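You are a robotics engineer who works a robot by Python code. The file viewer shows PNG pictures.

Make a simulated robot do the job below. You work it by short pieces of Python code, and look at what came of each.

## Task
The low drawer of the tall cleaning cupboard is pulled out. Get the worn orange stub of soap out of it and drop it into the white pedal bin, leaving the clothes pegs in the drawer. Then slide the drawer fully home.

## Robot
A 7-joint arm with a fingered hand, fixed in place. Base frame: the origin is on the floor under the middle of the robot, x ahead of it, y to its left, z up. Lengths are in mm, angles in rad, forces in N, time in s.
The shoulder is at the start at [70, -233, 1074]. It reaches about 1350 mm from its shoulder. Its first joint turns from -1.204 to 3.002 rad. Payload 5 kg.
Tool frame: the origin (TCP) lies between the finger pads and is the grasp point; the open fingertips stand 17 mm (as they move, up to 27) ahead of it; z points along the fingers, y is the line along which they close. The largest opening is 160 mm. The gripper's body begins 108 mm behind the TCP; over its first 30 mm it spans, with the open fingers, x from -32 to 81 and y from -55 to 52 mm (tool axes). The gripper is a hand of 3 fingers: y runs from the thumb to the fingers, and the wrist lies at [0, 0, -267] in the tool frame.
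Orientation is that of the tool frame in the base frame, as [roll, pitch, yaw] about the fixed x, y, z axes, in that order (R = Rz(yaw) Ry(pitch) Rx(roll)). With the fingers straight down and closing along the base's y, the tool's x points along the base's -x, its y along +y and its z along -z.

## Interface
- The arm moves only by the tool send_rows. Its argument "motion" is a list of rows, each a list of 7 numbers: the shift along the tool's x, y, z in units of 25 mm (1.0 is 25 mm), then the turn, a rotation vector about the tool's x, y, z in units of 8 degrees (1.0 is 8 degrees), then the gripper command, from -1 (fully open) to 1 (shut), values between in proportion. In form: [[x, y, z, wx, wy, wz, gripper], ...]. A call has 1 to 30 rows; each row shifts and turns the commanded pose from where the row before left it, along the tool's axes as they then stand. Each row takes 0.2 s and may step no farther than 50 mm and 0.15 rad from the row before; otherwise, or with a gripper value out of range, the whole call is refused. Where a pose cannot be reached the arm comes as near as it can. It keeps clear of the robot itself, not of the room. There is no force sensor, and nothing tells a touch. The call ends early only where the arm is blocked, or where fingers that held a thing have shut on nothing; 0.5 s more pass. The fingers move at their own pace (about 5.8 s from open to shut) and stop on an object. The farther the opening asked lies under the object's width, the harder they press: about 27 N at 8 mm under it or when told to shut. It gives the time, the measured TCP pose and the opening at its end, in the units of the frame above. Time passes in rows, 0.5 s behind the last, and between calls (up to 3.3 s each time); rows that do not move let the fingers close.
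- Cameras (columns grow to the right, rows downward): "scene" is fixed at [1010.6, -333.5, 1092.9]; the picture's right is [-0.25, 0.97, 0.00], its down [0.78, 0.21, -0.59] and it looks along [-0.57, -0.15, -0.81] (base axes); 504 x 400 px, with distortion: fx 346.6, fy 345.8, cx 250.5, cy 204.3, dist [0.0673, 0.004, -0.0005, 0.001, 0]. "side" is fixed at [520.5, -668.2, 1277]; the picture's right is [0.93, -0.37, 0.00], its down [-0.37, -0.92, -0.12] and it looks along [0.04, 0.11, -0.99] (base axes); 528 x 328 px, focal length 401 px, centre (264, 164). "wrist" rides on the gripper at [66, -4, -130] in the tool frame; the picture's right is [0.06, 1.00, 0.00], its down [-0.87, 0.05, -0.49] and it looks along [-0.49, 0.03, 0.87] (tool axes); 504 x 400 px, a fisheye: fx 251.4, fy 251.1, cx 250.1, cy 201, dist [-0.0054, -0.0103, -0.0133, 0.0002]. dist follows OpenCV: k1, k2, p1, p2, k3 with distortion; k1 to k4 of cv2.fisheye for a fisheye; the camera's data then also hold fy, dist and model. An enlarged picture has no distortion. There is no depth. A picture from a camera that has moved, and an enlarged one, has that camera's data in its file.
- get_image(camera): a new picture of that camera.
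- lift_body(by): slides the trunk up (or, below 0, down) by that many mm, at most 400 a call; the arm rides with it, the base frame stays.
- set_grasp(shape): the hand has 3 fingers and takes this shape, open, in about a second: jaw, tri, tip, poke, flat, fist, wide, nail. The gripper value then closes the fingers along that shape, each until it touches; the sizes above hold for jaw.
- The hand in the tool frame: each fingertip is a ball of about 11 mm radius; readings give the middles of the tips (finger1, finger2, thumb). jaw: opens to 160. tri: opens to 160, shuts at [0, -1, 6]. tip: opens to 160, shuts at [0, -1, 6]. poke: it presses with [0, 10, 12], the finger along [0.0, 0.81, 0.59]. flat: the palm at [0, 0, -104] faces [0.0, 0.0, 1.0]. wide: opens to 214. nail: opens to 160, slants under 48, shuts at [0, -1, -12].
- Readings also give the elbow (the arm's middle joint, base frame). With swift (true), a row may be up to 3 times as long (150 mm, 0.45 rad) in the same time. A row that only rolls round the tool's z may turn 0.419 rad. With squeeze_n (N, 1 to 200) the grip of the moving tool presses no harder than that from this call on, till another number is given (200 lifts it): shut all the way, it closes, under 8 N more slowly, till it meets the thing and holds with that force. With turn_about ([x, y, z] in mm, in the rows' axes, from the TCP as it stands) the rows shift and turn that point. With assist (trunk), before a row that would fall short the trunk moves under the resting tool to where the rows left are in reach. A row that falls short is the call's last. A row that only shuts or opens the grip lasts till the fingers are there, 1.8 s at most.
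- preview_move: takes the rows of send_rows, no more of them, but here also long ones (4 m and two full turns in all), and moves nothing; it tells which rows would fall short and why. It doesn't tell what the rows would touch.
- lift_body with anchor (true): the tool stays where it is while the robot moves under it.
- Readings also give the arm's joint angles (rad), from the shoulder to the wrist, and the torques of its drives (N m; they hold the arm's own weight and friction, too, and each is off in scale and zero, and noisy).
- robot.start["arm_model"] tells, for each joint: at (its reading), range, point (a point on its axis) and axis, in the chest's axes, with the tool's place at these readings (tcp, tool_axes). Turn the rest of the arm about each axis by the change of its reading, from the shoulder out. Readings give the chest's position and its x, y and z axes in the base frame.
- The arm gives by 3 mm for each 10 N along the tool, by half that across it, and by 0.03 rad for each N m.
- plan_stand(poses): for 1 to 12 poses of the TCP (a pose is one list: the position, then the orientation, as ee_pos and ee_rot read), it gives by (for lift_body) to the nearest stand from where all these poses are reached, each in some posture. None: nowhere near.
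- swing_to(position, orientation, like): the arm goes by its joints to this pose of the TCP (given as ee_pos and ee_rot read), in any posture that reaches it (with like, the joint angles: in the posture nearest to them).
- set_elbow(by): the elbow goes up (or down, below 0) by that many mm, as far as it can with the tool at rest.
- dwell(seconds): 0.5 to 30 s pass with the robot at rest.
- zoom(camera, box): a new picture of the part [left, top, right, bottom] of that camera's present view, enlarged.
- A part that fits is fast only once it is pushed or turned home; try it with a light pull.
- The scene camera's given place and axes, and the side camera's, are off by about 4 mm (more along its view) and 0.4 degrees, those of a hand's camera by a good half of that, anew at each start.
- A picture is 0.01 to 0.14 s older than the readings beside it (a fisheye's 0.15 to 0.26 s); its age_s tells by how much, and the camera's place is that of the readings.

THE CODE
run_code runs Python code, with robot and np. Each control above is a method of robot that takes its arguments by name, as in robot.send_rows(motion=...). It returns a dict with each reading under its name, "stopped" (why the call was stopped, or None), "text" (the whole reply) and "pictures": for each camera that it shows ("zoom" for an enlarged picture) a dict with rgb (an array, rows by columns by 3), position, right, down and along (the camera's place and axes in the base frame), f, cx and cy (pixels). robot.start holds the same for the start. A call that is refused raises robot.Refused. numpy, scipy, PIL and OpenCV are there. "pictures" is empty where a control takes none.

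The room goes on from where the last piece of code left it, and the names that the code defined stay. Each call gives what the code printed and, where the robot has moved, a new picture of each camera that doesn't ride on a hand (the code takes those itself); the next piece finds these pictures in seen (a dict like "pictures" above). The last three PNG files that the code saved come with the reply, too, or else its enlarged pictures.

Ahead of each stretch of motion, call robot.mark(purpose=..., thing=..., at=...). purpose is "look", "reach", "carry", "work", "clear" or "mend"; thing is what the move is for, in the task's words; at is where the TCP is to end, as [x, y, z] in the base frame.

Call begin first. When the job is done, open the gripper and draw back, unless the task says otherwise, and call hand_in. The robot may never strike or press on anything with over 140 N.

Request:
begin()

```text
The code runs in /workdir/runs/start0.
clock: 0.0
ee_pos: [372.1, -452.9, 626.0]
ee_rot: [3.14, -0.001, -3.14]
width: 159.9
shape: jaw
fingertips: [[15.1, 90.1, 6.4], [-14.9, 90.3, 6.6], [-0.5, -92.4, 4.4]]
joint angles: [0.59, 1.51, -0.824, 2.513, -1.478, -0.222, 0.972]
joint torques: [13.72, 28.67, 11.61, 2.88, 0.27, 0.32, -0.31]
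elbow: [127.2, -792.8, 1037.7]
trunk travel left (down, up): [-464.0, 476.0]
chest position: [2.2, -6.1, 1073.9]
chest axes: [[1.0, 0.0, -0.0018], [0.0, 1.0, 0.0057], [0.0018, -0.0057, 1.0]]
at 0 s; pictures: scene, side
```

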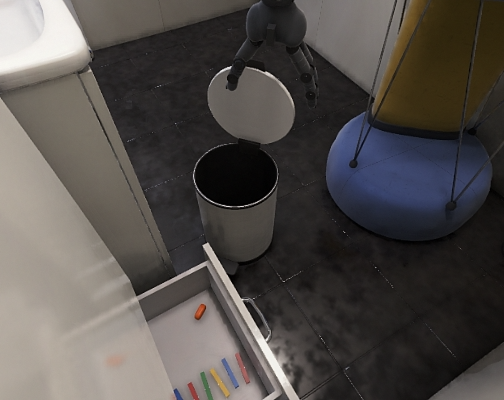

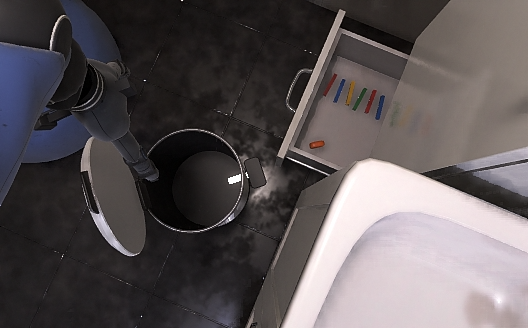

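```python
from PIL import Image
import json
print({k:(v if k not in('pictures',) else list(v)) for k,v in robot.start.items()})
def sv(p,name,s=1):
    im=Image.fromarray(np.asarray(p['rgb']).astype(np.uint8))
    if s!=1: im=im.resize((im.width*s,im.height*s),Image.LANCZOS)
    im.save(name)
P=robot.start['pictures']
for k in P: print(k,{a:b for a,b in P[k].items() if a!='rgb'})
sv(P['scene'],'scene.png',2); sv(P['side'],'side.png',2)
w=robot.get_image(camera='wrist'); sv(w['pictures']['wrist'],'wrist.png',2)
print({a:b for a,b in w['pictures']['wrist'].items() if a!='rgb'})
```

```text
{'stopped': None, 'text': 'clock: 0.0\nee_pos: [372.1, -452.9, 626.0]\nee_rot: [3.14, -0.001, -3.14]\nwidth: 159.9\nshape: jaw\nfingertips: [[15.1, 90.1, 6.4], [-14.9, 90.3, 6.6], [-0.5, -92.4, 4.4]]\njoint angles: [0.59, 1.51, -0.824, 2.513, -1.478, -0.222, 0.972]\njoint torques: [13.72, 28.67, 11.61, 2.88, 0.27, 0.32, -0.31]\nelbow: [127.2, -792.8, 1037.7]\ntrunk travel left (down, up): [-464.0, 476.0]\nchest position: [2.2, -6.1, 1073.9]\nchest axes: [[1.0, 0.0, -0.0018], [0.0, 1.0, 0.0057], [0.0018, -0.0057, 1.0]]', 'clock': 0.0, 'ee_pos': [372.1, -452.9, 626.0], 'ee_rot': [3.14, -0.001, -3.14], 'width': 159.9, 'shape': 'jaw', 'fingertips': [[15.1, 90.1, 6.4], [-14.9, 90.3, 6.6], [-0.5, -92.4, 4.4]], 'joint angles': [0.59, 1.51, -0.824, 2.513, -1.478, -0.222, 0.972], 'joint torques': [13.72, 28.67, 11.61, 2.88, 0.27, 0.32, -0.31], 'elbow': [127.2, -792.8, 1037.7], 'trunk travel left (down, up)': [-464.0, 476.0], 'chest position': [2.2, -6.1, 1073.9], 'chest axes': [[1.0, 0.0, -0.0018], [0.0, 1.0, 0.0057], [0.0018, -0.0057, 1.0]], 'pictures': ['scene', 'wrist', 'side'], 'arm_model': {'at': [0.5901, 1.50919, -0.82327, 2.51293, -1.47777, -0.22183, 0.97267], 'range': [[-1.15192, 2.96706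], [-0.40143, 2.56563], [-2.56563, 2.56563], [0.03491, 2.51327], [-1.46608, 1.46608], [-2.00713, 2.00713], [-3.00197, 3.00197]], 'point': [[68.0, -139.2, 1.5], [68.0, -227.1, 2.0], [73.8, -395.3, -5.7], [124.0, -786.1, -32.1], [385.2, -453.5, -81.5], [368.4, -442.8, -173.6], [368.6, -443.3, -228.6]], 'axis': [[0.0, -1.0, 0.0057], [-0.8298, -0.0032, -0.558], [0.0343, -0.9984, -0.0454], [0.23, -0.0363, 0.9725], [0.8069, -0.5516, -0.2114], [0.5632, 0.8263, -0.0067], [0.0035, -0.0105, -0.9999]], 'slides': [False, False, False, False, False, False, False], 'tcp': [369.3, -445.6, -440.3], 'tool_axes': [[-1.0, 0.0, -0.0035], [0.0001, 0.9999, -0.0105], [0.0035, -0.0105, -0.9999]]}}
scene {'position': array([1010.6, -333.5, 1092.9]), 'right': array([-0.2545,  0.9671,  0.    ]), 'down': array([ 0.7829,  0.206 , -0.587 ]), 'along': array([-0.5677, -0.1494, -0.8096]), 'f': 346.6, 'cx': 250.5, 'cy': 204.3, 'fy': 345.8, 'dist': array([ 0.0673,  0.004 , -0.0005,  0.001 ,  0.    ]), 'model': 'radial', 'age_s': 0.065}
wrist {'position': array([ 305.3, -455.9,  754.9]), 'right': array([-6.110e-02,  9.982e-01,  7.000e-04]), 'down': array([0.8691, 0.0528, 0.4919]), 'along': array([ 0.4909,  0.0307, -0.8707]), 'f': 251.4, 'cx': 250.1, 'cy': 201.0, 'fy': 251.1, 'dist': array([-0.0054, -0.0103, -0.0133,  0.0002]), 'model': 'fisheye', 'age_s': 0.219}
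side {'position': array([ 520.5, -668.2, 1277. ]), 'right': array([ 0.9283, -0.3718,  0.    ]), 'down': array([-0.3691, -0.9217, -0.119 ]), 'along': array([ 0.0442,  0.1105, -0.9929]), 'f': 400.7, 'cx': 264.0, 'cy': 164.0, 'age_s': 0.084}
{'position': array([ 305.3, -455.9,  754.9]), 'right': array([-6.110e-02,  9.982e-01,  7.000e-04]), 'down': array([0.8691, 0.0528, 0.4919]), 'along': array([ 0.4909,  0.0307, -0.8707]), 'f': 251.4, 'cx': 250.1, 'cy': 201.0, 'fy': 251.1, 'dist': array([-0.0054, -0.0103, -0.0133,  0.0002]), 'model': 'fisheye', 'age_s': 0.219}
at 0 s; pictures: scene.png, side.png, wrist.png
```

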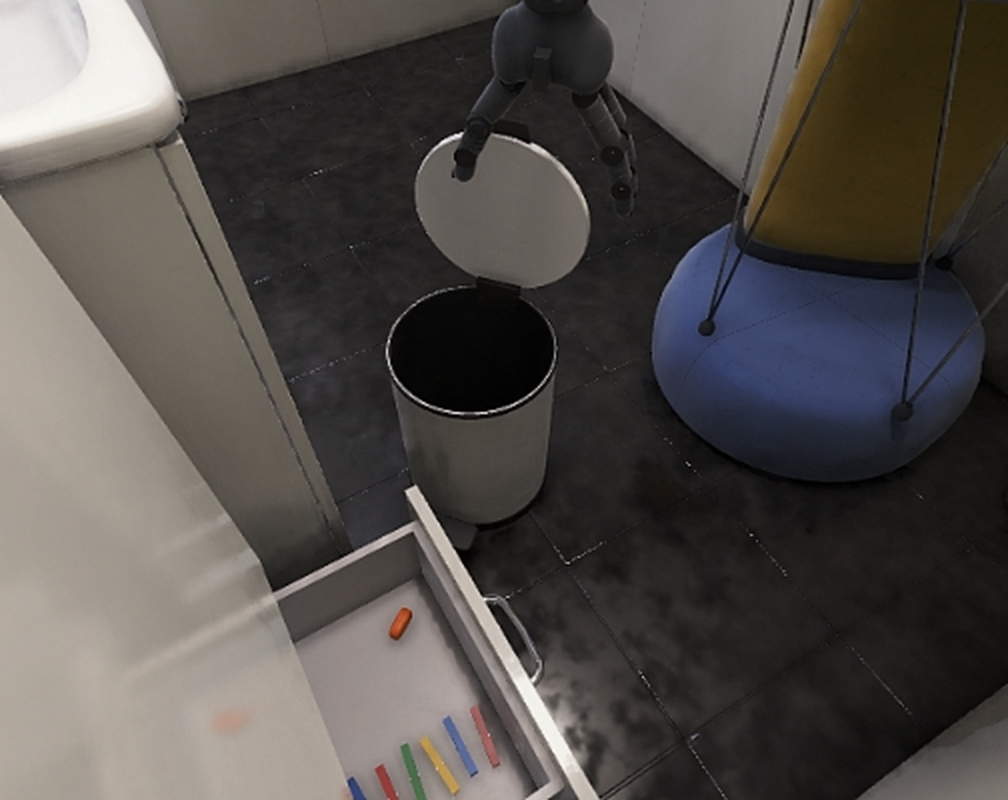

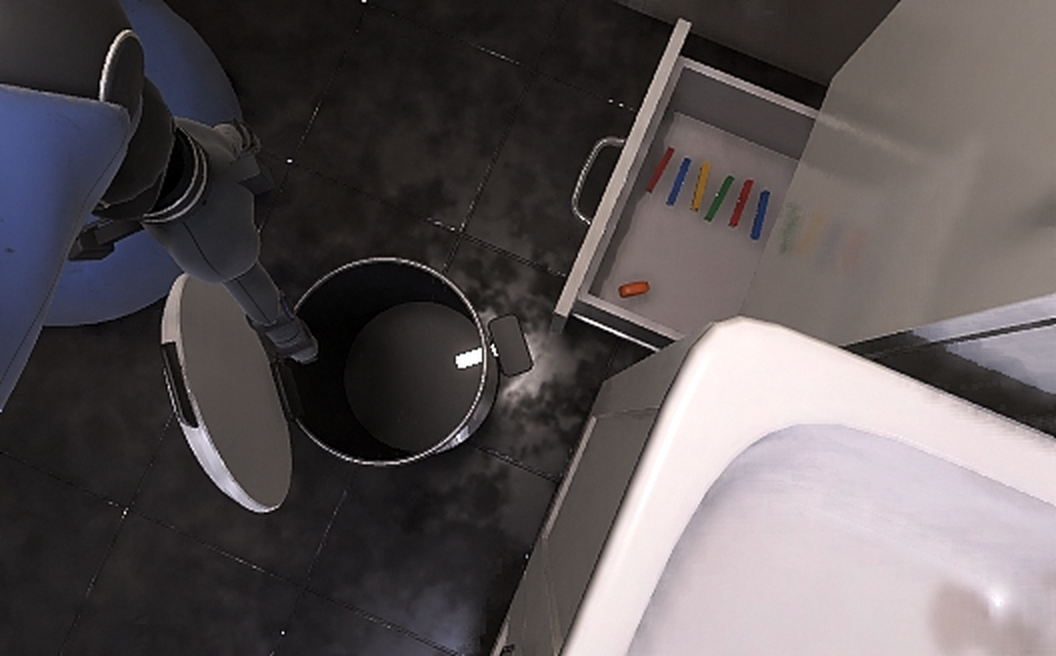

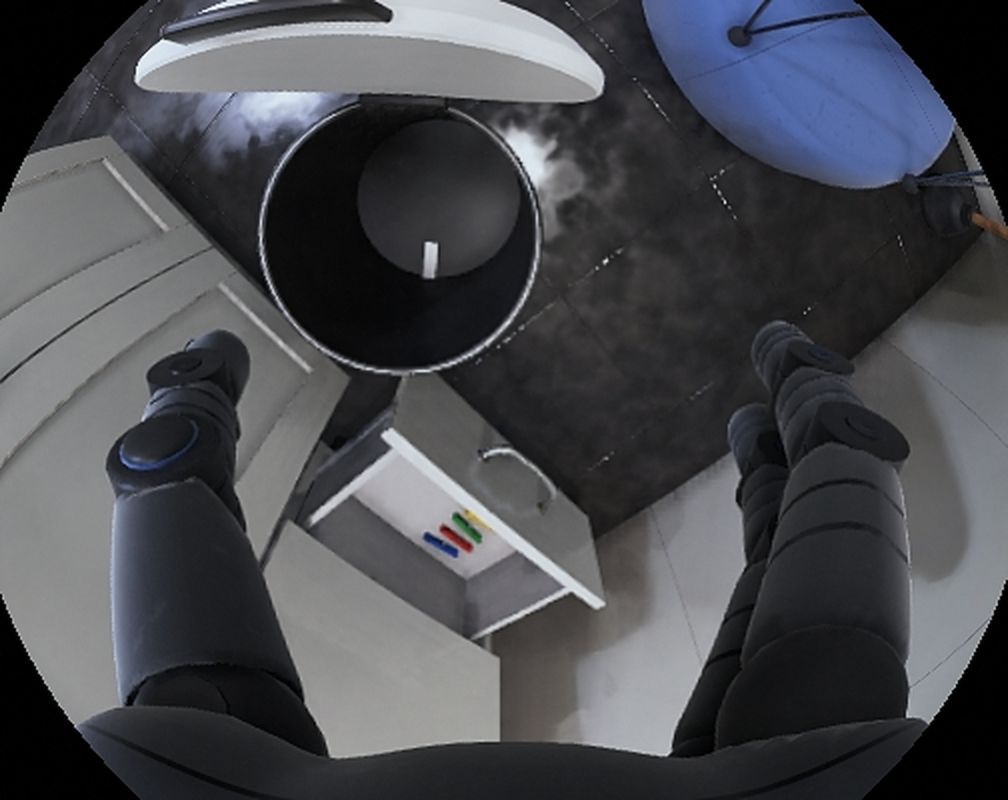

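```python
Z={}
def zm(cam,box,name):
    r=robot.zoom(camera=cam,box=box); p=r['pictures']['zoom']; Z[name]=p; sv(p,name+'.png',2)
    print(name,p['rgb'].shape,{a:b for a,b in p.items() if a!='rgb'})
    return p
zm('scene',[130,235,310,400],'sd')
zm('side',[265,0,445,185],'dd')
zm('wrist',[130,175,320,335],'wd')
```

```text
sd (396, 504, 3) {'position': array([1010.6, -333.5, 1092.9]), 'right': array([-0.2545,  0.9671,  0.    ]), 'down': array([ 0.7829,  0.206 , -0.587 ]), 'along': array([-0.5677, -0.1494, -0.8096]), 'f': 848.4, 'cx': 325.7, 'cy': -75.0, 'age_s': 0.065}
dd (328, 528, 3) {'position': array([ 520.5, -668.2, 1277. ]), 'right': array([ 0.9283, -0.3718,  0.    ]), 'down': array([-0.3691, -0.9217, -0.119 ]), 'along': array([ 0.0442,  0.1105, -0.9929]), 'f': 710.4, 'cx': 102.7, 'cy': 290.8, 'age_s': 0.084}
wd (504, 504, 3) {'position': array([ 305.3, -455.9,  754.9]), 'right': array([-6.110e-02,  9.982e-01,  7.000e-04]), 'down': array([0.8691, 0.0528, 0.4919]), 'along': array([ 0.4909,  0.0307, -0.8707]), 'f': 556.2, 'cx': 326.3, 'cy': 100.9, 'age_s': 0.219}
at 0 s; pictures: sd.png, dd.png, wd.png
```

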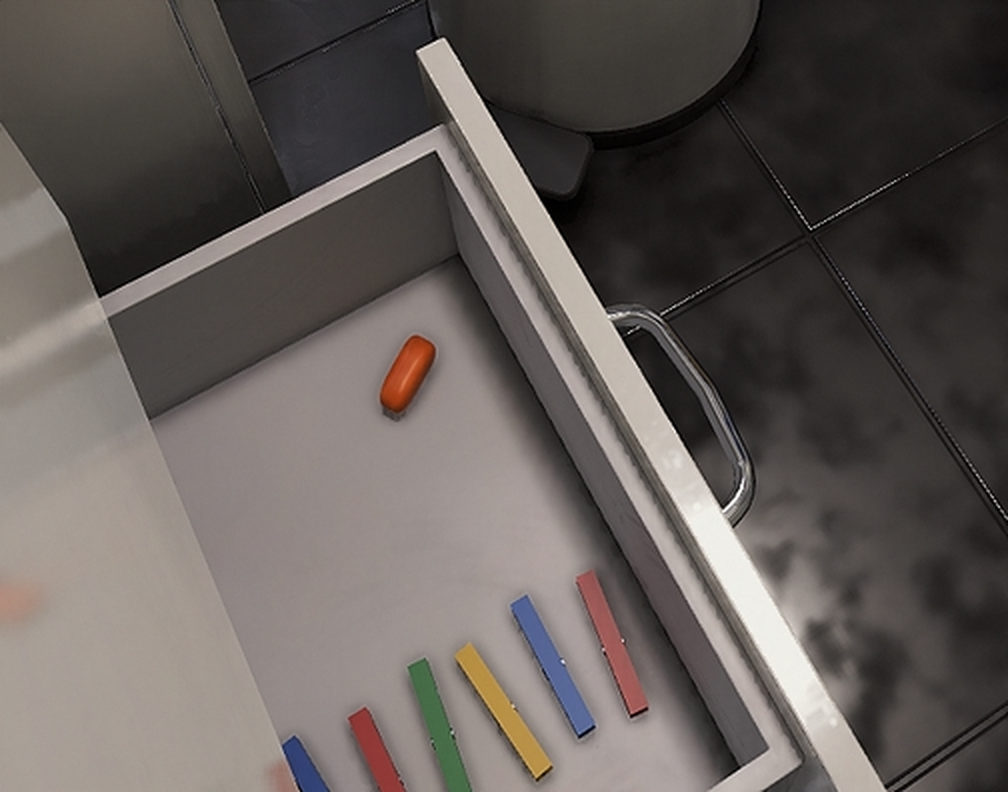

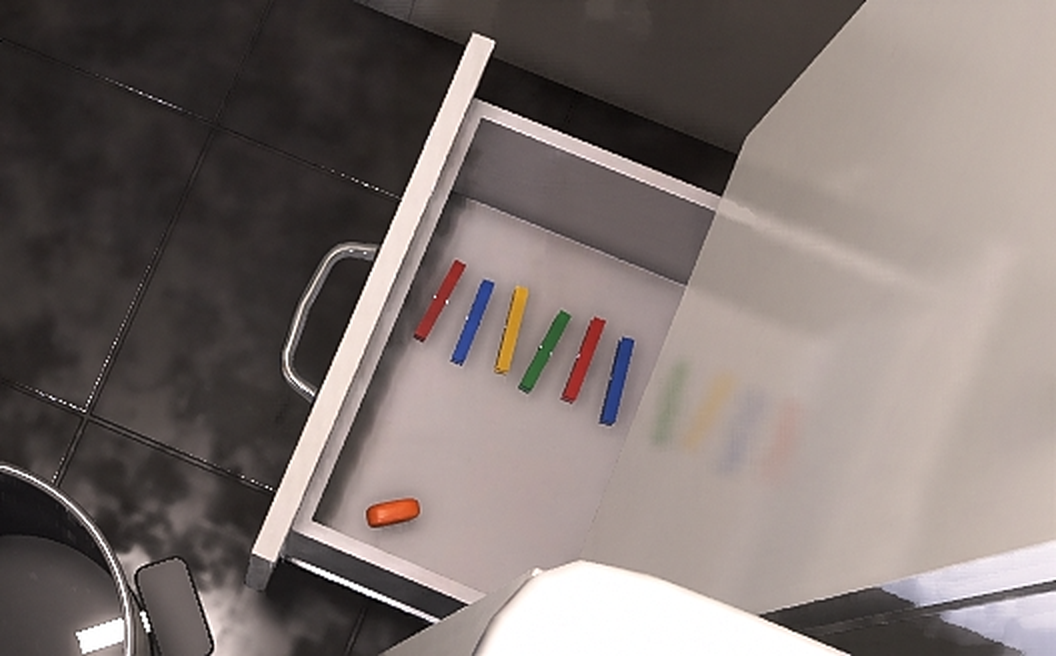

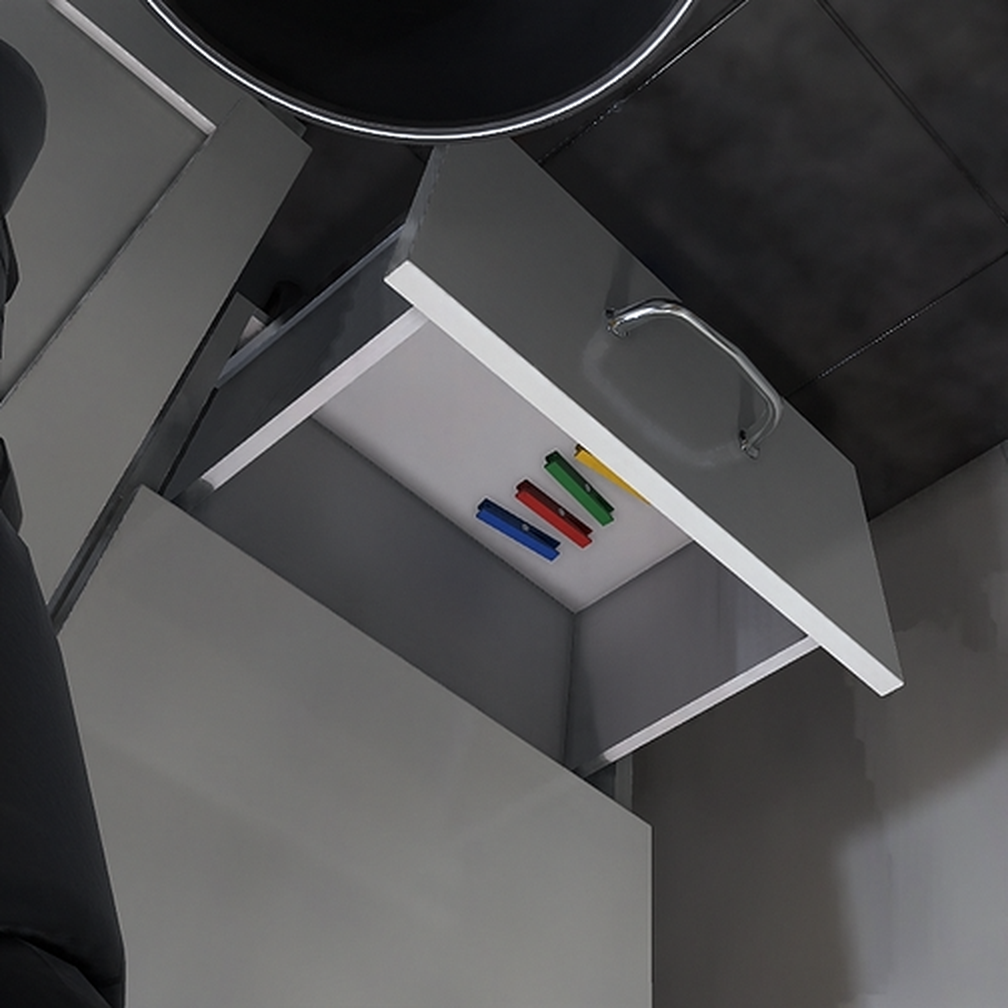

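```python
import cv2
np.set_printoptions(precision=1,suppress=True)
def ray(p,uv,s=2):
    u=(uv[0]+0.5)/s-0.5 if s!=1 else uv[0]; v=(uv[1]+0.5)/s-0.5 if s!=1 else uv[1]
    u=uv[0]/s; v=uv[1]/s
    fx=p['f']; fy=p.get('fy',fx)
    K=np.array([[fx,0,p['cx']],[0,fy,p['cy']],[0,0,1.]])
    m=p.get('model')
    pt=np.array([[[u,v]]],float)
    if m=='fisheye': x,y=cv2.fisheye.undistortPoints(pt,K,np.array(p['dist'],float))[0,0]
    elif m=='radial': x,y=cv2.undistortPoints(pt,K,np.array(p['dist'],float))[0,0]
    else: x=(u-p['cx'])/fx; y=(v-p['cy'])/fy
    d=x*np.array(p['right'])+y*np.array(p['down'])+np.array(p['along'])
    return np.array(p['position'],float),d/np.linalg.norm(d)
def tri(*rs):
    A=np.zeros((3,3));b=np.zeros(3)
    for o,d in rs:
        M=np.eye(3)-np.outer(d,d);A+=M;b+=M@o
    X=np.linalg.solve(A,b)
    return X,np.array([np.linalg.norm(np.cross(X-o,d)) for o,d in rs])
def onz(r,z):
    o,d=r; return o+d*(z-o[2])/d[2]
def proj(p,X,s=2):
    X=np.atleast_2d(np.array(X,float)); 
    Rm=np.array([p['right'],p['down'],p['along']]); c=(X-p['position'])@Rm.T
    fx=p['f']; fy=p.get('fy',fx)
    K=np.array([[fx,0,p['cx']],[0,fy,p['cy']],[0,0,1.]]); m=p.get('model')
    if m=='fisheye': uv=cv2.fisheye.projectPoints(c[None],np.zeros(3),np.zeros(3),K,np.array(p['dist'],float))[0][0]
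    elif m=='radial': uv=cv2.projectPoints(c,np.zeros(3),np.zeros(3),K,np.array(p['dist'],float))[0][:,0]
    else: uv=c[:,:2]/c[:,2:]*fx+[p['cx'],p['cy']]
    return uv*s
sd,dd,wd=Z['sd'],Z['dd'],Z['wd']
pts={
'frontA_out':dict(sd=(444,38),dd=(271,560),wd=(407,261)),
'frontA_in':dict(sd=(417,50),dd=(251,552),wd=(385,279)),
'frontB_out':dict(dd=(475,33),wd=(903,684)),
'frontB_in':dict(dd=(495,42),wd=(883,696)),
'soap':dict(sd=(408,373),dd=(393,512)),
'boxA_in_top':dict(sd=(437,151),dd=(313,520)),
'boxB_in_top':dict(sd=(769,747),dd=(482,118)),
'redpeg_near':dict(sd=(586,574),dd=(419,337)),
'redpeg_far':dict(sd=(639,711),dd=(460,262)),
'bluepeg_near':dict(sd=(520,599),dd=(456,361)),
'greenpeg_near':dict(sd=(417,661),dd=(524,388),wd=(549,464)),
'red2_near':dict(sd=(357,712),dd=(567,399),wd=(519,491)),
'handle_mid':dict(sd=(712,402),dd=(302,305),wd=(733,352)),
}
pts['frontA_out']['dd']=(251,552); pts['frontA_in']['dd']=(271,560)
W={}
for k,v in pts.items():
    X,e=tri(*[ray(Z[c],uv) for c,uv in v.items()]); W[k]=X; print(k,X,e)
zm('scene',[180,130,300,285],'sb')
zm('side',[70,115,280,265],'db')
zm('scene',[170,285,234,335],'ss')
```

```text
frontA_out [ 601.8 -554.6  300.6] [1.4 2.6 1.8]
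frontA_in [ 612.5 -565.5  301.3] [1.8 3.1 2. ]
frontB_out [ 893.6 -262.7  302.6] [1.6 1.6]
frontB_in [ 904.  -274.2  303.7] [1.1 1.1]
soap [ 732.9 -547.1  146.4] [1.2 1.2]
boxA_in_top [ 653.7 -544.2  271.6] [0.6 0.6]
boxB_in_top [ 884.4 -313.   273.5] [1.3 1.3]
redpeg_near [ 809.4 -420.8  143.8] [1.4 1.4]
redpeg_far [ 865.3 -376.1  146.3] [2.2 2.2]
bluepeg_near [ 829.9 -450.7  143.5] [1.5 1.5]
greenpeg_near [ 871.9 -493.8  145.4] [1.  2.6 2.4]
red2_near [ 901.6 -515.4  143.5] [1.2 3.1 2.6]
handle_mid [ 721.5 -376.8  199.4] [1.5 3.3 3.2]
sb (396, 504, 3) {'position': array([1010.6, -333.5, 1092.9]), 'right': array([-0.3,  1. ,  0. ]), 'down': array([ 0.8,  0.2, -0.6]), 'along': array([-0.6, -0.1, -0.8]), 'f': 885.6, 'cx': 278.7, 'cy': 189.5, 'age_s': 0.065}
db (328, 528, 3) {'position': array([ 520.5, -668.2, 1277. ]), 'right': array([ 0.9, -0.4,  0. ]), 'down': array([-0.4, -0.9, -0.1]), 'along': array([ 0. ,  0.1, -1. ]), 'f': 876.2, 'cx': 458.6, 'cy': 107.1, 'age_s': 0.084}
ss (396, 504, 3) {'position': array([1010.6, -333.5, 1092.9]), 'right': array([-0.3,  1. ,  0. ]), 'down': array([ 0.8,  0.2, -0.6]), 'along': array([-0.6, -0.1, -0.8]), 'f': 2744.5, 'cx': 633.6, 'cy': -634.3, 'age_s': 0.065}
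at 0 s; pictures: sb.png, db.png, ss.png
```

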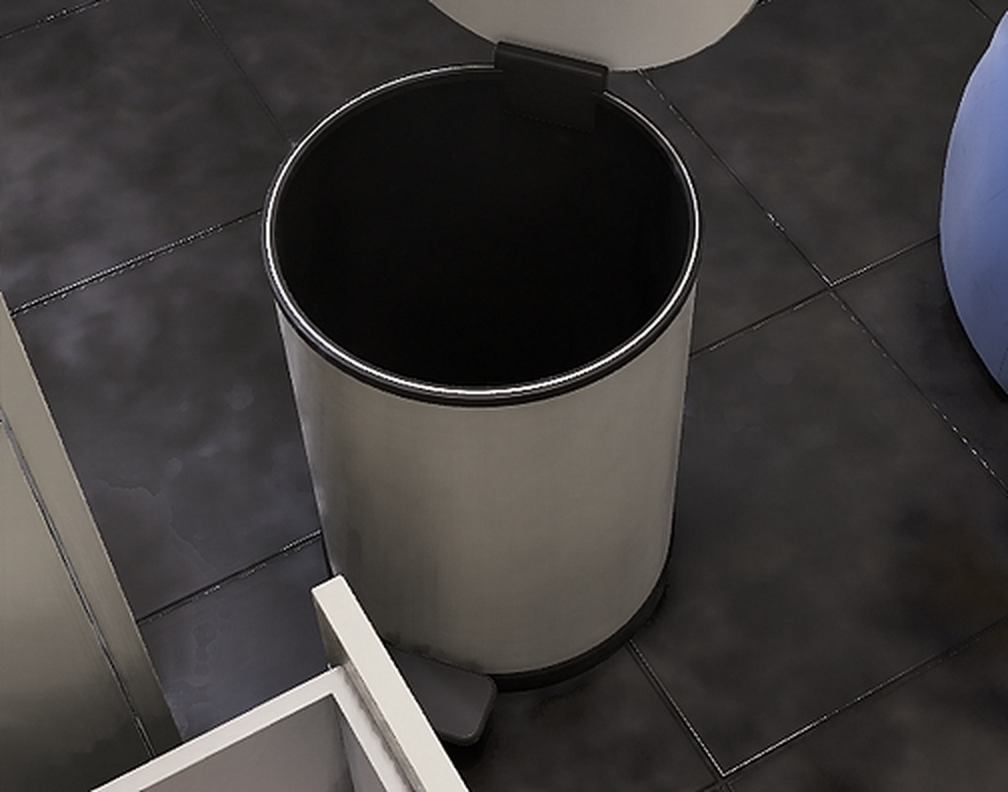

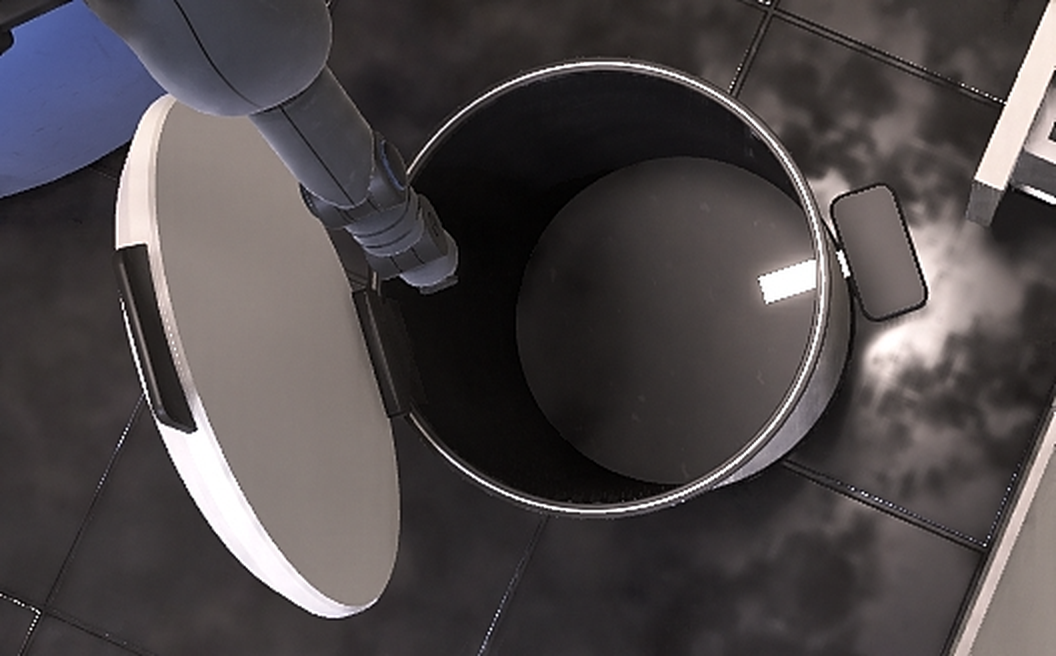

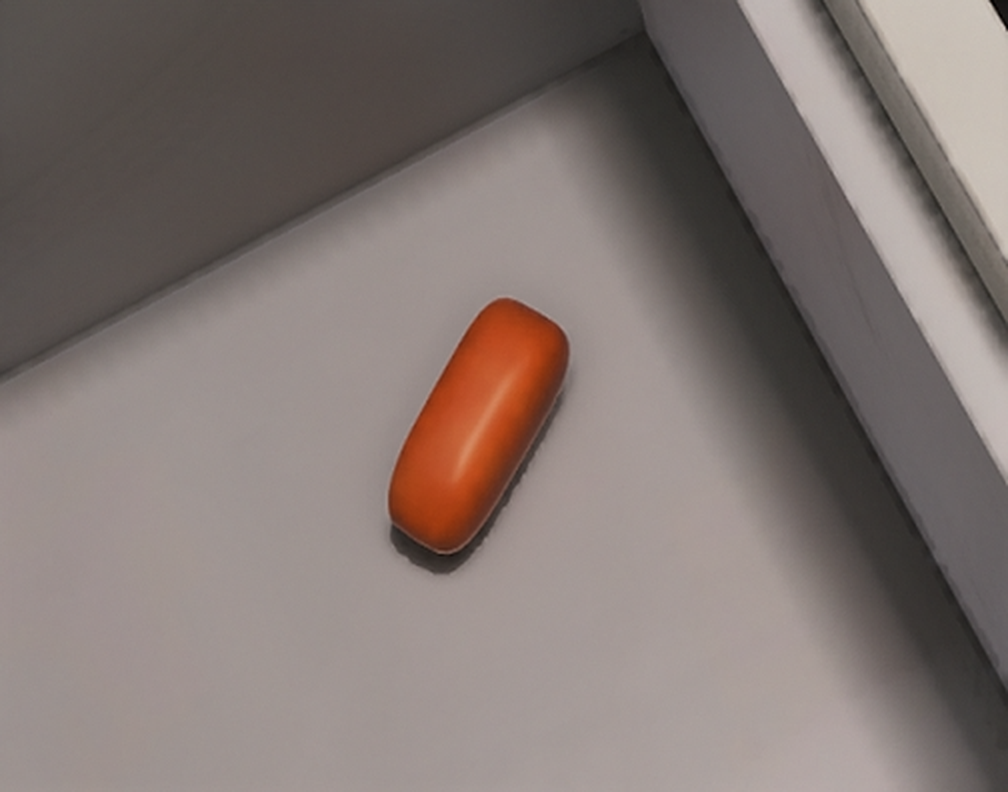

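```python
from scipy.optimize import least_squares
np.set_printoptions(precision=2,suppress=True)
sb,db,ss=Z['sb'],Z['db'],Z['ss']
rimS=[(268,235),(300,145),(400,78),(660,130),(697,225),(650,335),(490,392),(330,345)]
rimD=[(600,65),(760,125),(824,280),(770,440),(600,511),(440,450),(450,120)]
def res(q):
    return [np.linalg.norm(onz(ray(p,uv),q[2])[:2]-q[:2])-q[3] for p,L in((sb,rimS),(db,rimD)) for uv in L]
r=least_squares(res,[400,-500,300,100]); print('bin',r.x,r.fun); BIN=r.x
# drawer frame
a=W['frontB_out']-W['frontA_out']; a[2]=0; a/=np.linalg.norm(a); n=np.array([a[1],-a[0],0]); print(a,n,np.degrees(np.arctan2(a[1],a[0])))
O=W['frontA_out'].copy(); O[2]=0
def D(X): X=np.array(X)-O; return np.array([X@a,X@n,X[2]])
def B(q): return O+q[0]*a+q[1]*n+np.array([0,0,q[2]])
for k in W: print(k,D(W[k]))
for z in (130,135,140):
    print(z,'cornerA',D(onz(ray(sd,(460,254)),z)),'cornerB',D(onz(ray(dd,(453,192)),z)),D(onz(ray(sd,(152,420)),z)),D(onz(ray(dd,(684,286)),z)), D(onz(ray(wd,(577,613)),z)))
print('door bottom',D(onz(ray(wd,(141,485)),305)),D(onz(ray(wd,(652,826)),305)),D(onz(ray(dd,(747,135)),305)),D(onz(ray(dd,(582,558)),305)),D(onz(ray(sd,(68,218)),305)),D(onz(ray(sd,(296,785)),305)))
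print(tri(ray(wd,(652,826)),ray(dd,(747,135))),tri(ray(wd,(141,485)),ray(sd,(68,218))))
ds=zm('side',[290,125,344,165],'ds')
def soapmask(p):
    im=np.asarray(p['rgb']).astype(int)
    m=((im[...,0]-im[...,2])>0.5*im[...,0])&(im[...,0]>50)&(im[...,1]<0.65*im[...,0])
    m=cv2.morphologyEx(m.astype(np.uint8),cv2.MORPH_CLOSE,np.ones((5,5)))
    c=max(cv2.findContours(m,cv2.RETR_EXTERNAL,cv2.CHAIN_APPROX_NONE)[0],key=cv2.contourArea)
    return c[:,0].astype(float)+.5
for p in (ss,ds):
    c=soapmask(p); X=np.array([onz(ray(p,uv,1),144) for uv in c]); print(cv2.minAreaRect(X[:,:2].astype(np.float32)))
# sink
sc,si=P['scene'],P['side']
print('sink corner',tri(ray(sc,(172,110)),ray(si,(730,325))))
print('lid top',tri(ray(sc,(510,130)),ray(si,(180,382))))
print('vanity corner',tri(ray(sc,(346,540)),ray(si,(603,381))))
zm('side',[250,120,528,328],'dv'); zm('scene',[0,0,200,300],'sv')
```

```text
bin [ 392.06 -537.94  349.88  119.75] [ 0.07  0.37  0.67 -0.36 -2.09  1.9   0.1  -0.33 -0.86  0.09 -1.54  1.86
 -1.59 -0.09  1.79]
[0.71 0.71 0.  ] [ 0.71 -0.71  0.  ] 45.0077010787815
frontA_out [  0.     0.   300.58]
frontA_in [ -0.11  15.32 301.34]
frontB_out [412.85  -0.   302.61]
frontB_in [412.04  15.5  303.66]
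soap [ 98.02  87.47 146.43]
boxA_in_top [ 44.05  29.39 271.6 ]
boxB_in_top [370.73  29.04 273.54]
redpeg_near [241.46  52.26 143.84]
redpeg_far [312.58  60.12 146.34]
bluepeg_near [234.79  87.9  143.45]
greenpeg_near [234.06 148.06 145.35]
red2_near [239.72 184.27 143.53]
handle_mid [210.44 -41.01 199.45]
130 cornerA [ 42.36  30.08 130.  ] cornerB [373.75  30.28 130.  ] [ 43.28 224.07 130.  ] [373.81 237.93 130.  ] [372.43 255.5  130.  ]
135 cornerA [ 44.46  30.61 135.  ] cornerB [371.52  30.25 135.  ] [ 45.37 223.59 135.  ] [371.58 236.99 135.  ] [368.33 251.22 135.  ]
140 cornerA [ 46.55  31.15 140.  ] cornerB [369.29  30.22 140.  ] [ 47.45 223.12 140.  ] [369.35 236.05 140.  ] [364.23 246.94 140.  ]
door bottom [ -1.08 213.33 305.  ] [415.64 212.15 305.  ] [417.93 206.76 305.  ] [ 86.68 209.53 305.  ] [  0.84 208.16 305.  ] [287.37 209.22 305.  ]
(array([1040.47, -408.79,  309.14]), array([2.37, 2.37])) (array([ 749.6 , -702.91,  306.46]), array([2.18, 2.18]))
ds (328, 528, 3) {'position': array([ 520.5, -668.2, 1277. ]), 'right': array([ 0.93, -0.37,  0.  ]), 'down': array([-0.37, -0.92, -0.12]), 'along': array([ 0.04,  0.11, -0.99]), 'f': 3285.7, 'cx': -170.6, 'cy': 319.8, 'age_s': 0.084}
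((733.140625, -549.2181396484375), (19.720212936401367, 43.864723205566406), 79.34330749511719)
((732.8037719726562, -546.4400634765625), (18.422067642211914, 43.24580383300781), 78.58967590332031)
sink corner (array([ 645.35, -657.14,  828.38]), array([2.42, 2.42]))
lid top (array([ 259.26, -523.29,  600.68]), array([3.43, 3.43]))
vanity corner (array([ 642.2 , -656.4 ,  166.96]), array([5.67, 5.67]))
dv (328, 528, 3) {'position': array([ 520.5, -668.2, 1277. ]), 'right': array([ 0.93, -0.37,  0.  ]), 'down': array([-0.37, -0.92, -0.12]), 'along': array([ 0.04,  0.11, -0.99]), 'f': 631.9, 'cx': 111.7, 'cy': 69.4, 'age_s': 0.084}
sv (396, 504, 3) {'position': array([1010.6, -333.5, 1092.9]), 'right': array([-0.25,  0.97,  0.  ]), 'down': array([ 0.78,  0.21, -0.59]), 'along': array([-0.57, -0.15, -0.81]), 'f': 464.4, 'cx': 341.5, 'cy': 267.7, 'age_s': 0.065}
at 0 s; pictures: ds.png, dv.png, sv.png
```

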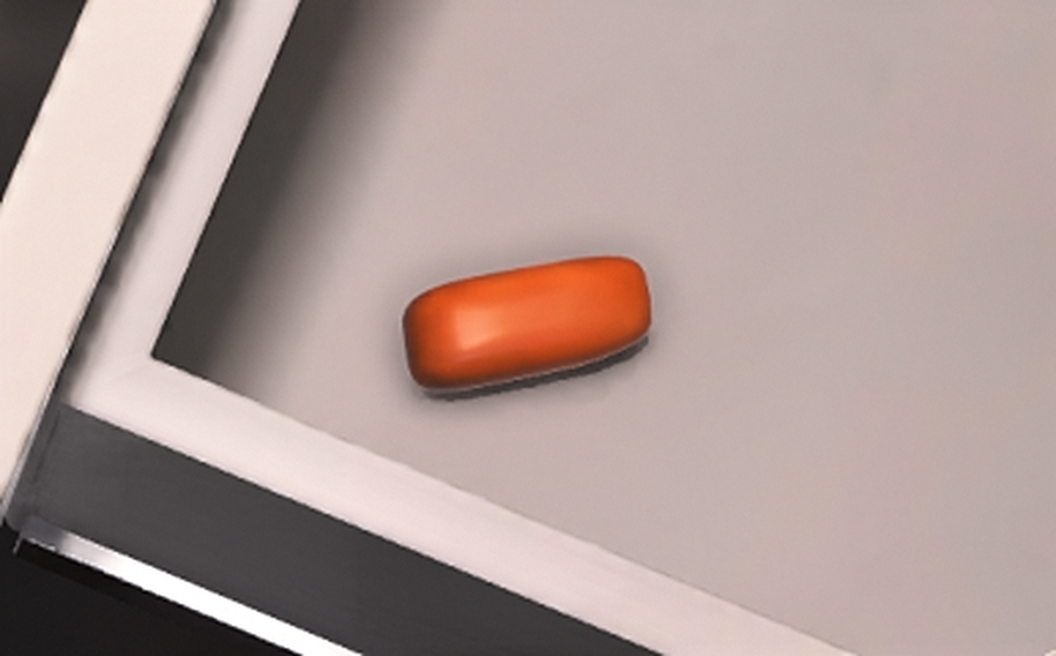

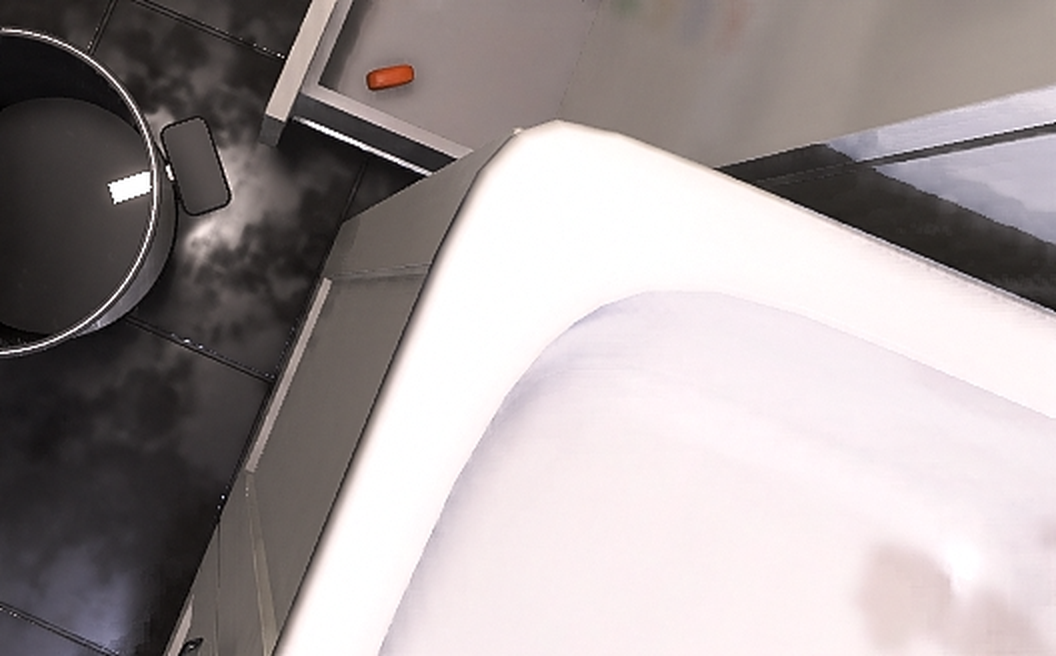

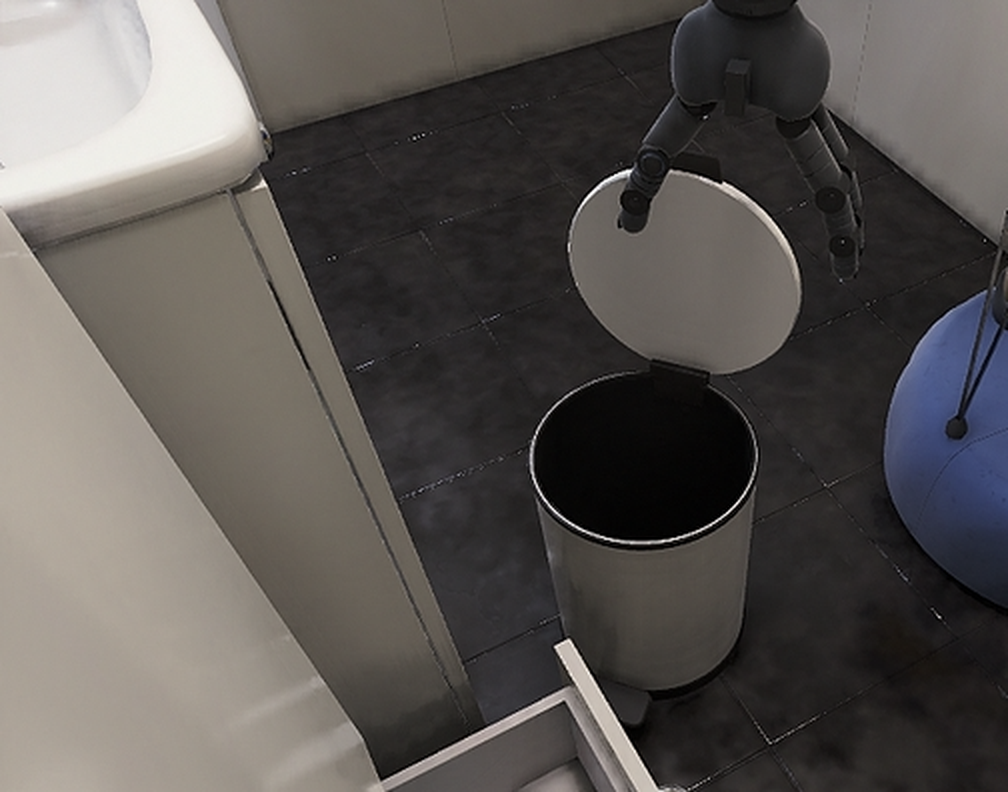

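```python
def bright(name,g=0.55):
    im=np.asarray(Image.open(name+'.png')).astype(float)/255
    Image.fromarray((im**g*255).astype(np.uint8)).save(name+'.png')
zm('side',[10,40,180,190],'dh'); bright('dh')
zm('scene',[205,0,345,110],'sh'); bright('sh')
```

```text
dh (328, 528, 3) {'position': array([ 520.5, -668.2, 1277. ]), 'right': array([ 0.93, -0.37,  0.  ]), 'down': array([-0.37, -0.92, -0.12]), 'along': array([ 0.04,  0.11, -0.99]), 'f': 876.2, 'cx': 577.3, 'cy': 271.1, 'age_s': 0.084}
sh (396, 504, 3) {'position': array([1010.6, -333.5, 1092.9]), 'right': array([-0.25,  0.97,  0.  ]), 'down': array([ 0.78,  0.21, -0.59]), 'along': array([-0.57, -0.15, -0.81]), 'f': 1259.7, 'cx': 164.4, 'cy': 727.0, 'age_s': 0.065}
at 0 s; pictures: dh.png, sh.png
```

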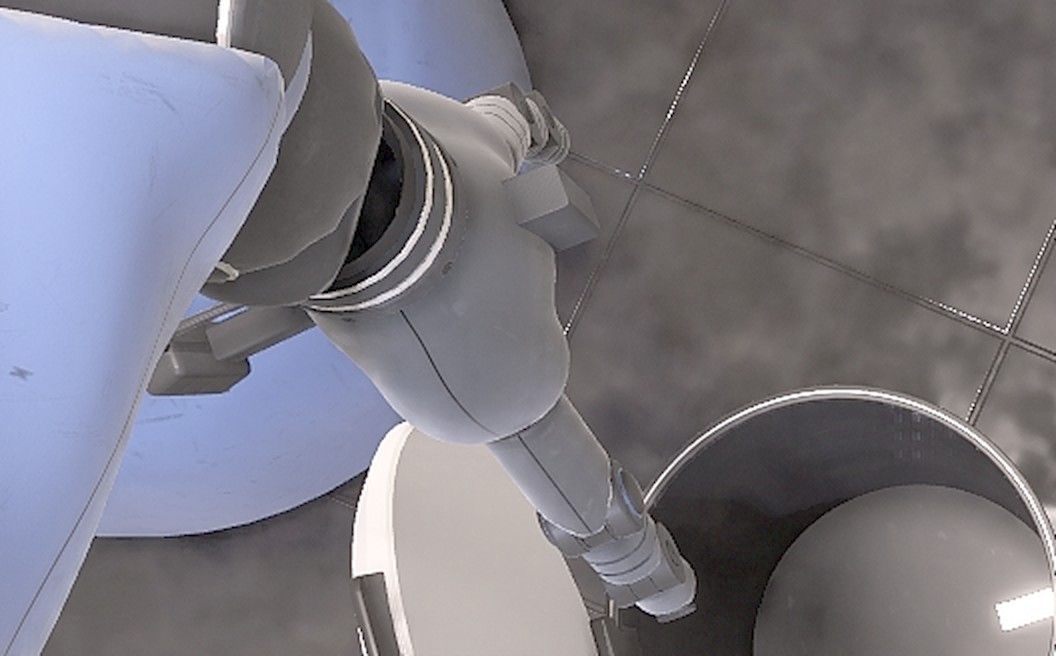

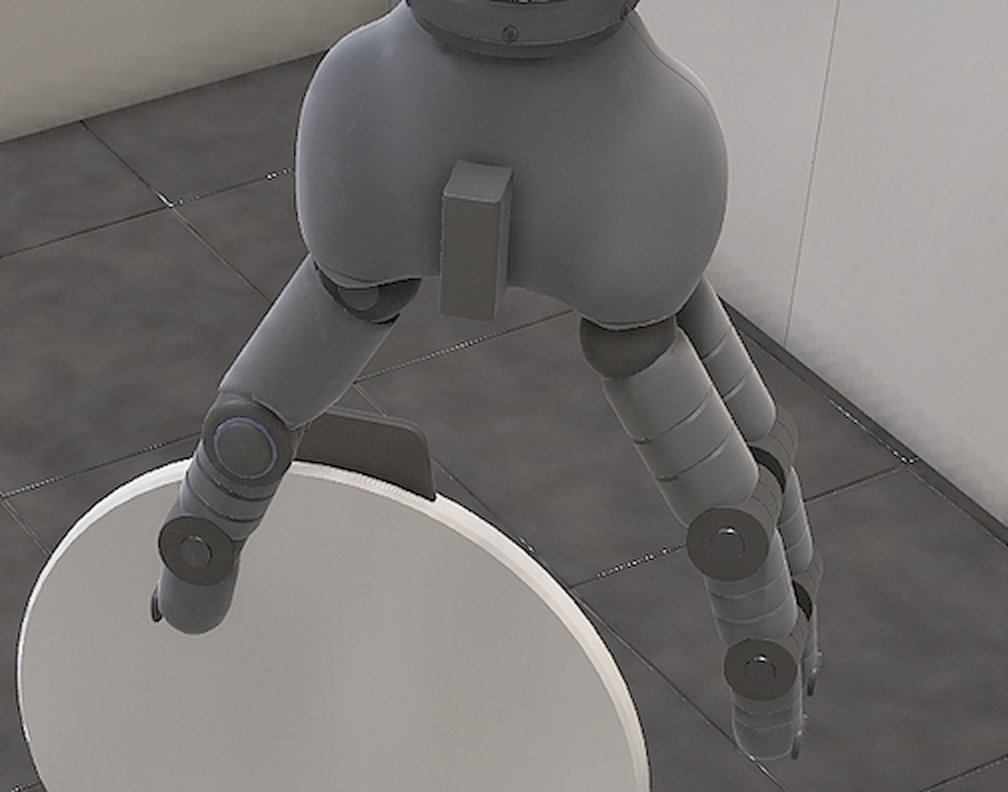

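```python
from scipy.spatial.transform import Rotation as Ro
st=robot.start
R0=Ro.from_euler('xyz',st['ee_rot']).as_matrix(); p0=np.array(st['ee_pos'])
def ontool(r,ax,val,R,p):
    o,d=r; o=R.T@(o-p); d=R.T@d; return o+d*(val-o[ax])/d[ax]
sh,dh=Z['sh'],Z['dh']
for nm,uv,x in (('tMCP',(358,292),-14),('tPIP',(245,447),-13),('tDIP',(195,551),-12),('fPIP',(727,546),-27),('fDIP',(760,670),-26),('fMCP',(627,335),-15),('blk',(468,316),-35),('blk top',(471,200),-35),('bodyL',(297,190),0),('bodyR',(728,170),0)):
    print(nm,ontool(ray(sh,uv),0,x,R0,p0))
for uv in ((150,392),(228,392),(250,365),(168,350)):
    print('cam',ontool(ray(dh,uv),2,-135,R0,p0))
am=st['arm_model']; q0=np.array(am['at']); rng=np.array(am['range'])
def fk(q,chest=np.array(st['chest position'])):
    CA=np.array(st['chest axes']).T
    R=np.eye(3); t=np.zeros(3); J=[]
    for i in range(7):
        ax=np.array(am['axis'][i]); pt=np.array(am['point'][i])
        J.append(R@pt+t)
        Ri=Ro.from_rotvec(ax/np.linalg.norm(ax)*(q[i]-q0[i])).as_matrix()
        t=t+R@(pt-Ri@pt); R=R@Ri
    p=R@np.array(am['tcp'])+t; Rt=R@np.array(am['tool_axes']).T
    return CA@p+chest,CA@Rt,np.array(J)@CA.T+chest
print(fk(q0))
def ik(p,R,qi,chest=np.array(st['chest position'])):
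    def f(q):
        pp,RR,_=fk(q,chest)
        return np.r_[pp-p,300*Ro.from_matrix(RR@R.T).as_rotvec(),3*(q-qi)]
    r=least_squares(f,np.clip(qi,rng[:,0]+1e-3,rng[:,1]-1e-3),bounds=(rng[:,0],rng[:,1])); return r.x,np.linalg.norm(r.fun[:6])
def Rg(yaw_y,lean_dir=0,lean=0):
    y=np.array([np.cos(np.radians(yaw_y)),np.sin(np.radians(yaw_y)),0]); z=np.array([0,0,-1.]); R=np.c_[np.cross(y,z),y,z]
    d=np.array([np.cos(np.radians(lean_dir)),np.sin(np.radians(lean_dir)),0])
    return Ro.from_rotvec(np.cross([0,0,1],d)*np.radians(lean)).as_matrix()@R
def eul(R): return Ro.from_matrix(R).as_euler('xyz')
S=np.array([733,-547.5,155.])
for yy,ld,l in ((79,-11,15),(79,-11,0),(-101,0,8)):
    print(yy,ld,l,robot.plan_stand(poses=[list(S)+list(eul(Rg(yy,ld,l))),[733,-547,360]+list(eul(Rg(yy,ld,l))),[410,-535,400]+list(eul(Rg(yy)))])['text'])
```

```text
tMCP [ -14.    -36.72 -105.89]
tPIP [-13.   -69.75 -54.77]
tDIP [-12.   -86.62 -17.46]
fPIP [-27.    70.81 -55.91]
fDIP [-26.    85.   -17.52]
fMCP [ -15.     36.18 -104.95]
blk [ -35.     -2.4  -115.74]
blk top [ -35.     -2.96 -145.67]
bodyL [   0.    -57.07 -123.54]
bodyR [   0.    55.5 -143.2]
cam [  91.31   -3.55 -135.  ]
cam [  69.65  -12.26 -135.  ]
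cam [  60.93   -6.88 -135.  ]
cam [  82.31    6.66 -135.  ]
(array([ 370.71, -449.19,  630.4 ]), array([[-1.,  0.,  0.],
       [ 0.,  1., -0.],
       [-0., -0., -1.]]), array([[  70.2 , -145.31, 1074.48],
       [  70.2 , -233.21, 1074.48],
       [  75.99, -401.37, 1065.81],
       [ 126.14, -792.02, 1037.1 ],
       [ 387.25, -459.14,  989.12],
       [ 370.29, -447.91,  897.11],
       [ 370.39, -448.1 ,  842.11]]))
79 -11 15 by: -300.0
79 -11 0 by: -200.0
-101 0 8 by: -300.0
at 0 s; pictures: scene, side
```

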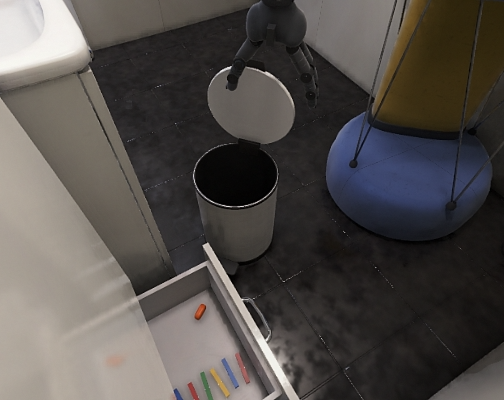

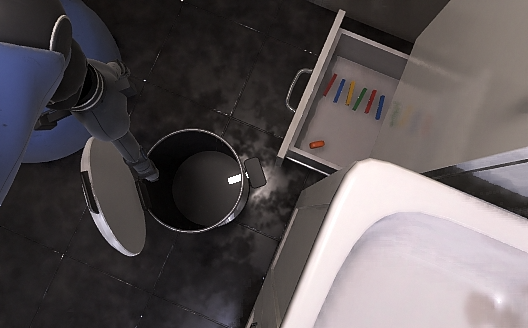

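```python
from scipy.spatial.transform import Slerp
from scipy.interpolate import PchipInterpolator
def g_of(w): return 1-2*w/160
def rows_from(poses,p,R):
    rows=[]
    for (pp,RR,g) in poses:
        d=R.T@(pp-p)/25; w=np.degrees(Ro.from_matrix(R.T@RR).as_rotvec())/8
        rows.append([*map(float,d),*map(float,w),float(g)]); p,R=pp,RR
    return rows
def line(p,R,p1,R1,N,g0,g1=None,ease=True):
    g1=g0 if g1 is None else g1
    sl=Slerp([0,1],Ro.from_matrix([R,R1])); out=[]
    for i in range(1,N+1):
        t=i/N; s=(0.5*t+0.5*(3*t*t-2*t**3)) if ease else t
        out.append((p+(p1-p)*s,sl(min(s,1)).as_matrix(),g0+(g1-g0)*t))
    return out
Rh=Rg(79,-5,10)
ph=np.array([745,-540,650.])
path=line(p0,R0,ph,Rh,14,g_of(34))
rows=rows_from(path,p0,R0)
print(robot.preview_move(motion=rows))
q=q0.copy(); ch=np.array(st['chest position'])
for pp,RR,g in path: q,e=ik(pp,RR,q)
print(q,e); print(np.array([D(x) for x in fk(q)[2]]))
ch2=ch+[0,0,-290]
for z in np.linspace(360,155,6):
    q,e=ik(np.array([735,-547,z]),Rh,q,ch2); print(z,q,e)
print(np.array([D(x) for x in fk(q,ch2)[2]]))
```

```text
{'stopped': None, 'text': 'every row is in reach\nfingertips at the last pose, as now bent (base frame): [[745.0, -448.0, 646.0], [774.0, -454.0, 641.0], [725.0, -630.0, 649.0]]', 'every row is in reach': '', 'fingertips at the last pose, as now bent (base frame)': [[745.0, -448.0, 646.0], [774.0, -454.0, 641.0], [725.0, -630.0, 649.0]], 'pictures': {}}
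[ 1.71  0.97 -1.95  1.46 -1.47  0.2   0.66] 0.0052058250757529715
[[ -86.35 -665.31 1074.48]
 [-148.52 -603.16 1074.48]
 [-180.73 -438.28 1087.31]
 [-220.39  -45.9  1107.49]
 [ 157.63  121.31 1005.35]
 [ 141.38  126.45  912.67]
 [ 135.32  119.11  858.49]]
360.0 [ 1.71  1.   -1.95  1.48 -1.47  0.19  0.66] 0.0013521681963044852
319.0 [ 1.66  0.99 -1.96  1.46 -1.41  0.18  0.65] 0.001821754924854988
278.0 [ 1.61  0.97 -1.97  1.44 -1.35  0.16  0.65] 0.0019491888069812424
237.0 [ 1.55  0.95 -1.98  1.4  -1.3   0.15  0.64] 0.0021960970195072076
196.0 [ 1.5   0.93 -1.99  1.36 -1.25  0.14  0.63] 0.002556964549568057
155.0 [ 1.45  0.9  -2.    1.31 -1.19  0.14  0.62] 0.003036948257193566
[[ -86.35 -665.31  784.48]
 [-148.52 -603.16  784.48]
 [-168.82 -436.4   771.58]
 [-183.72  -44.83  722.66]
 [ 144.47  124.43  510.68]
 [ 129.37  124.32  417.67]
 [ 123.3   116.99  363.49]]
at 0 s; pictures: scene, side
```

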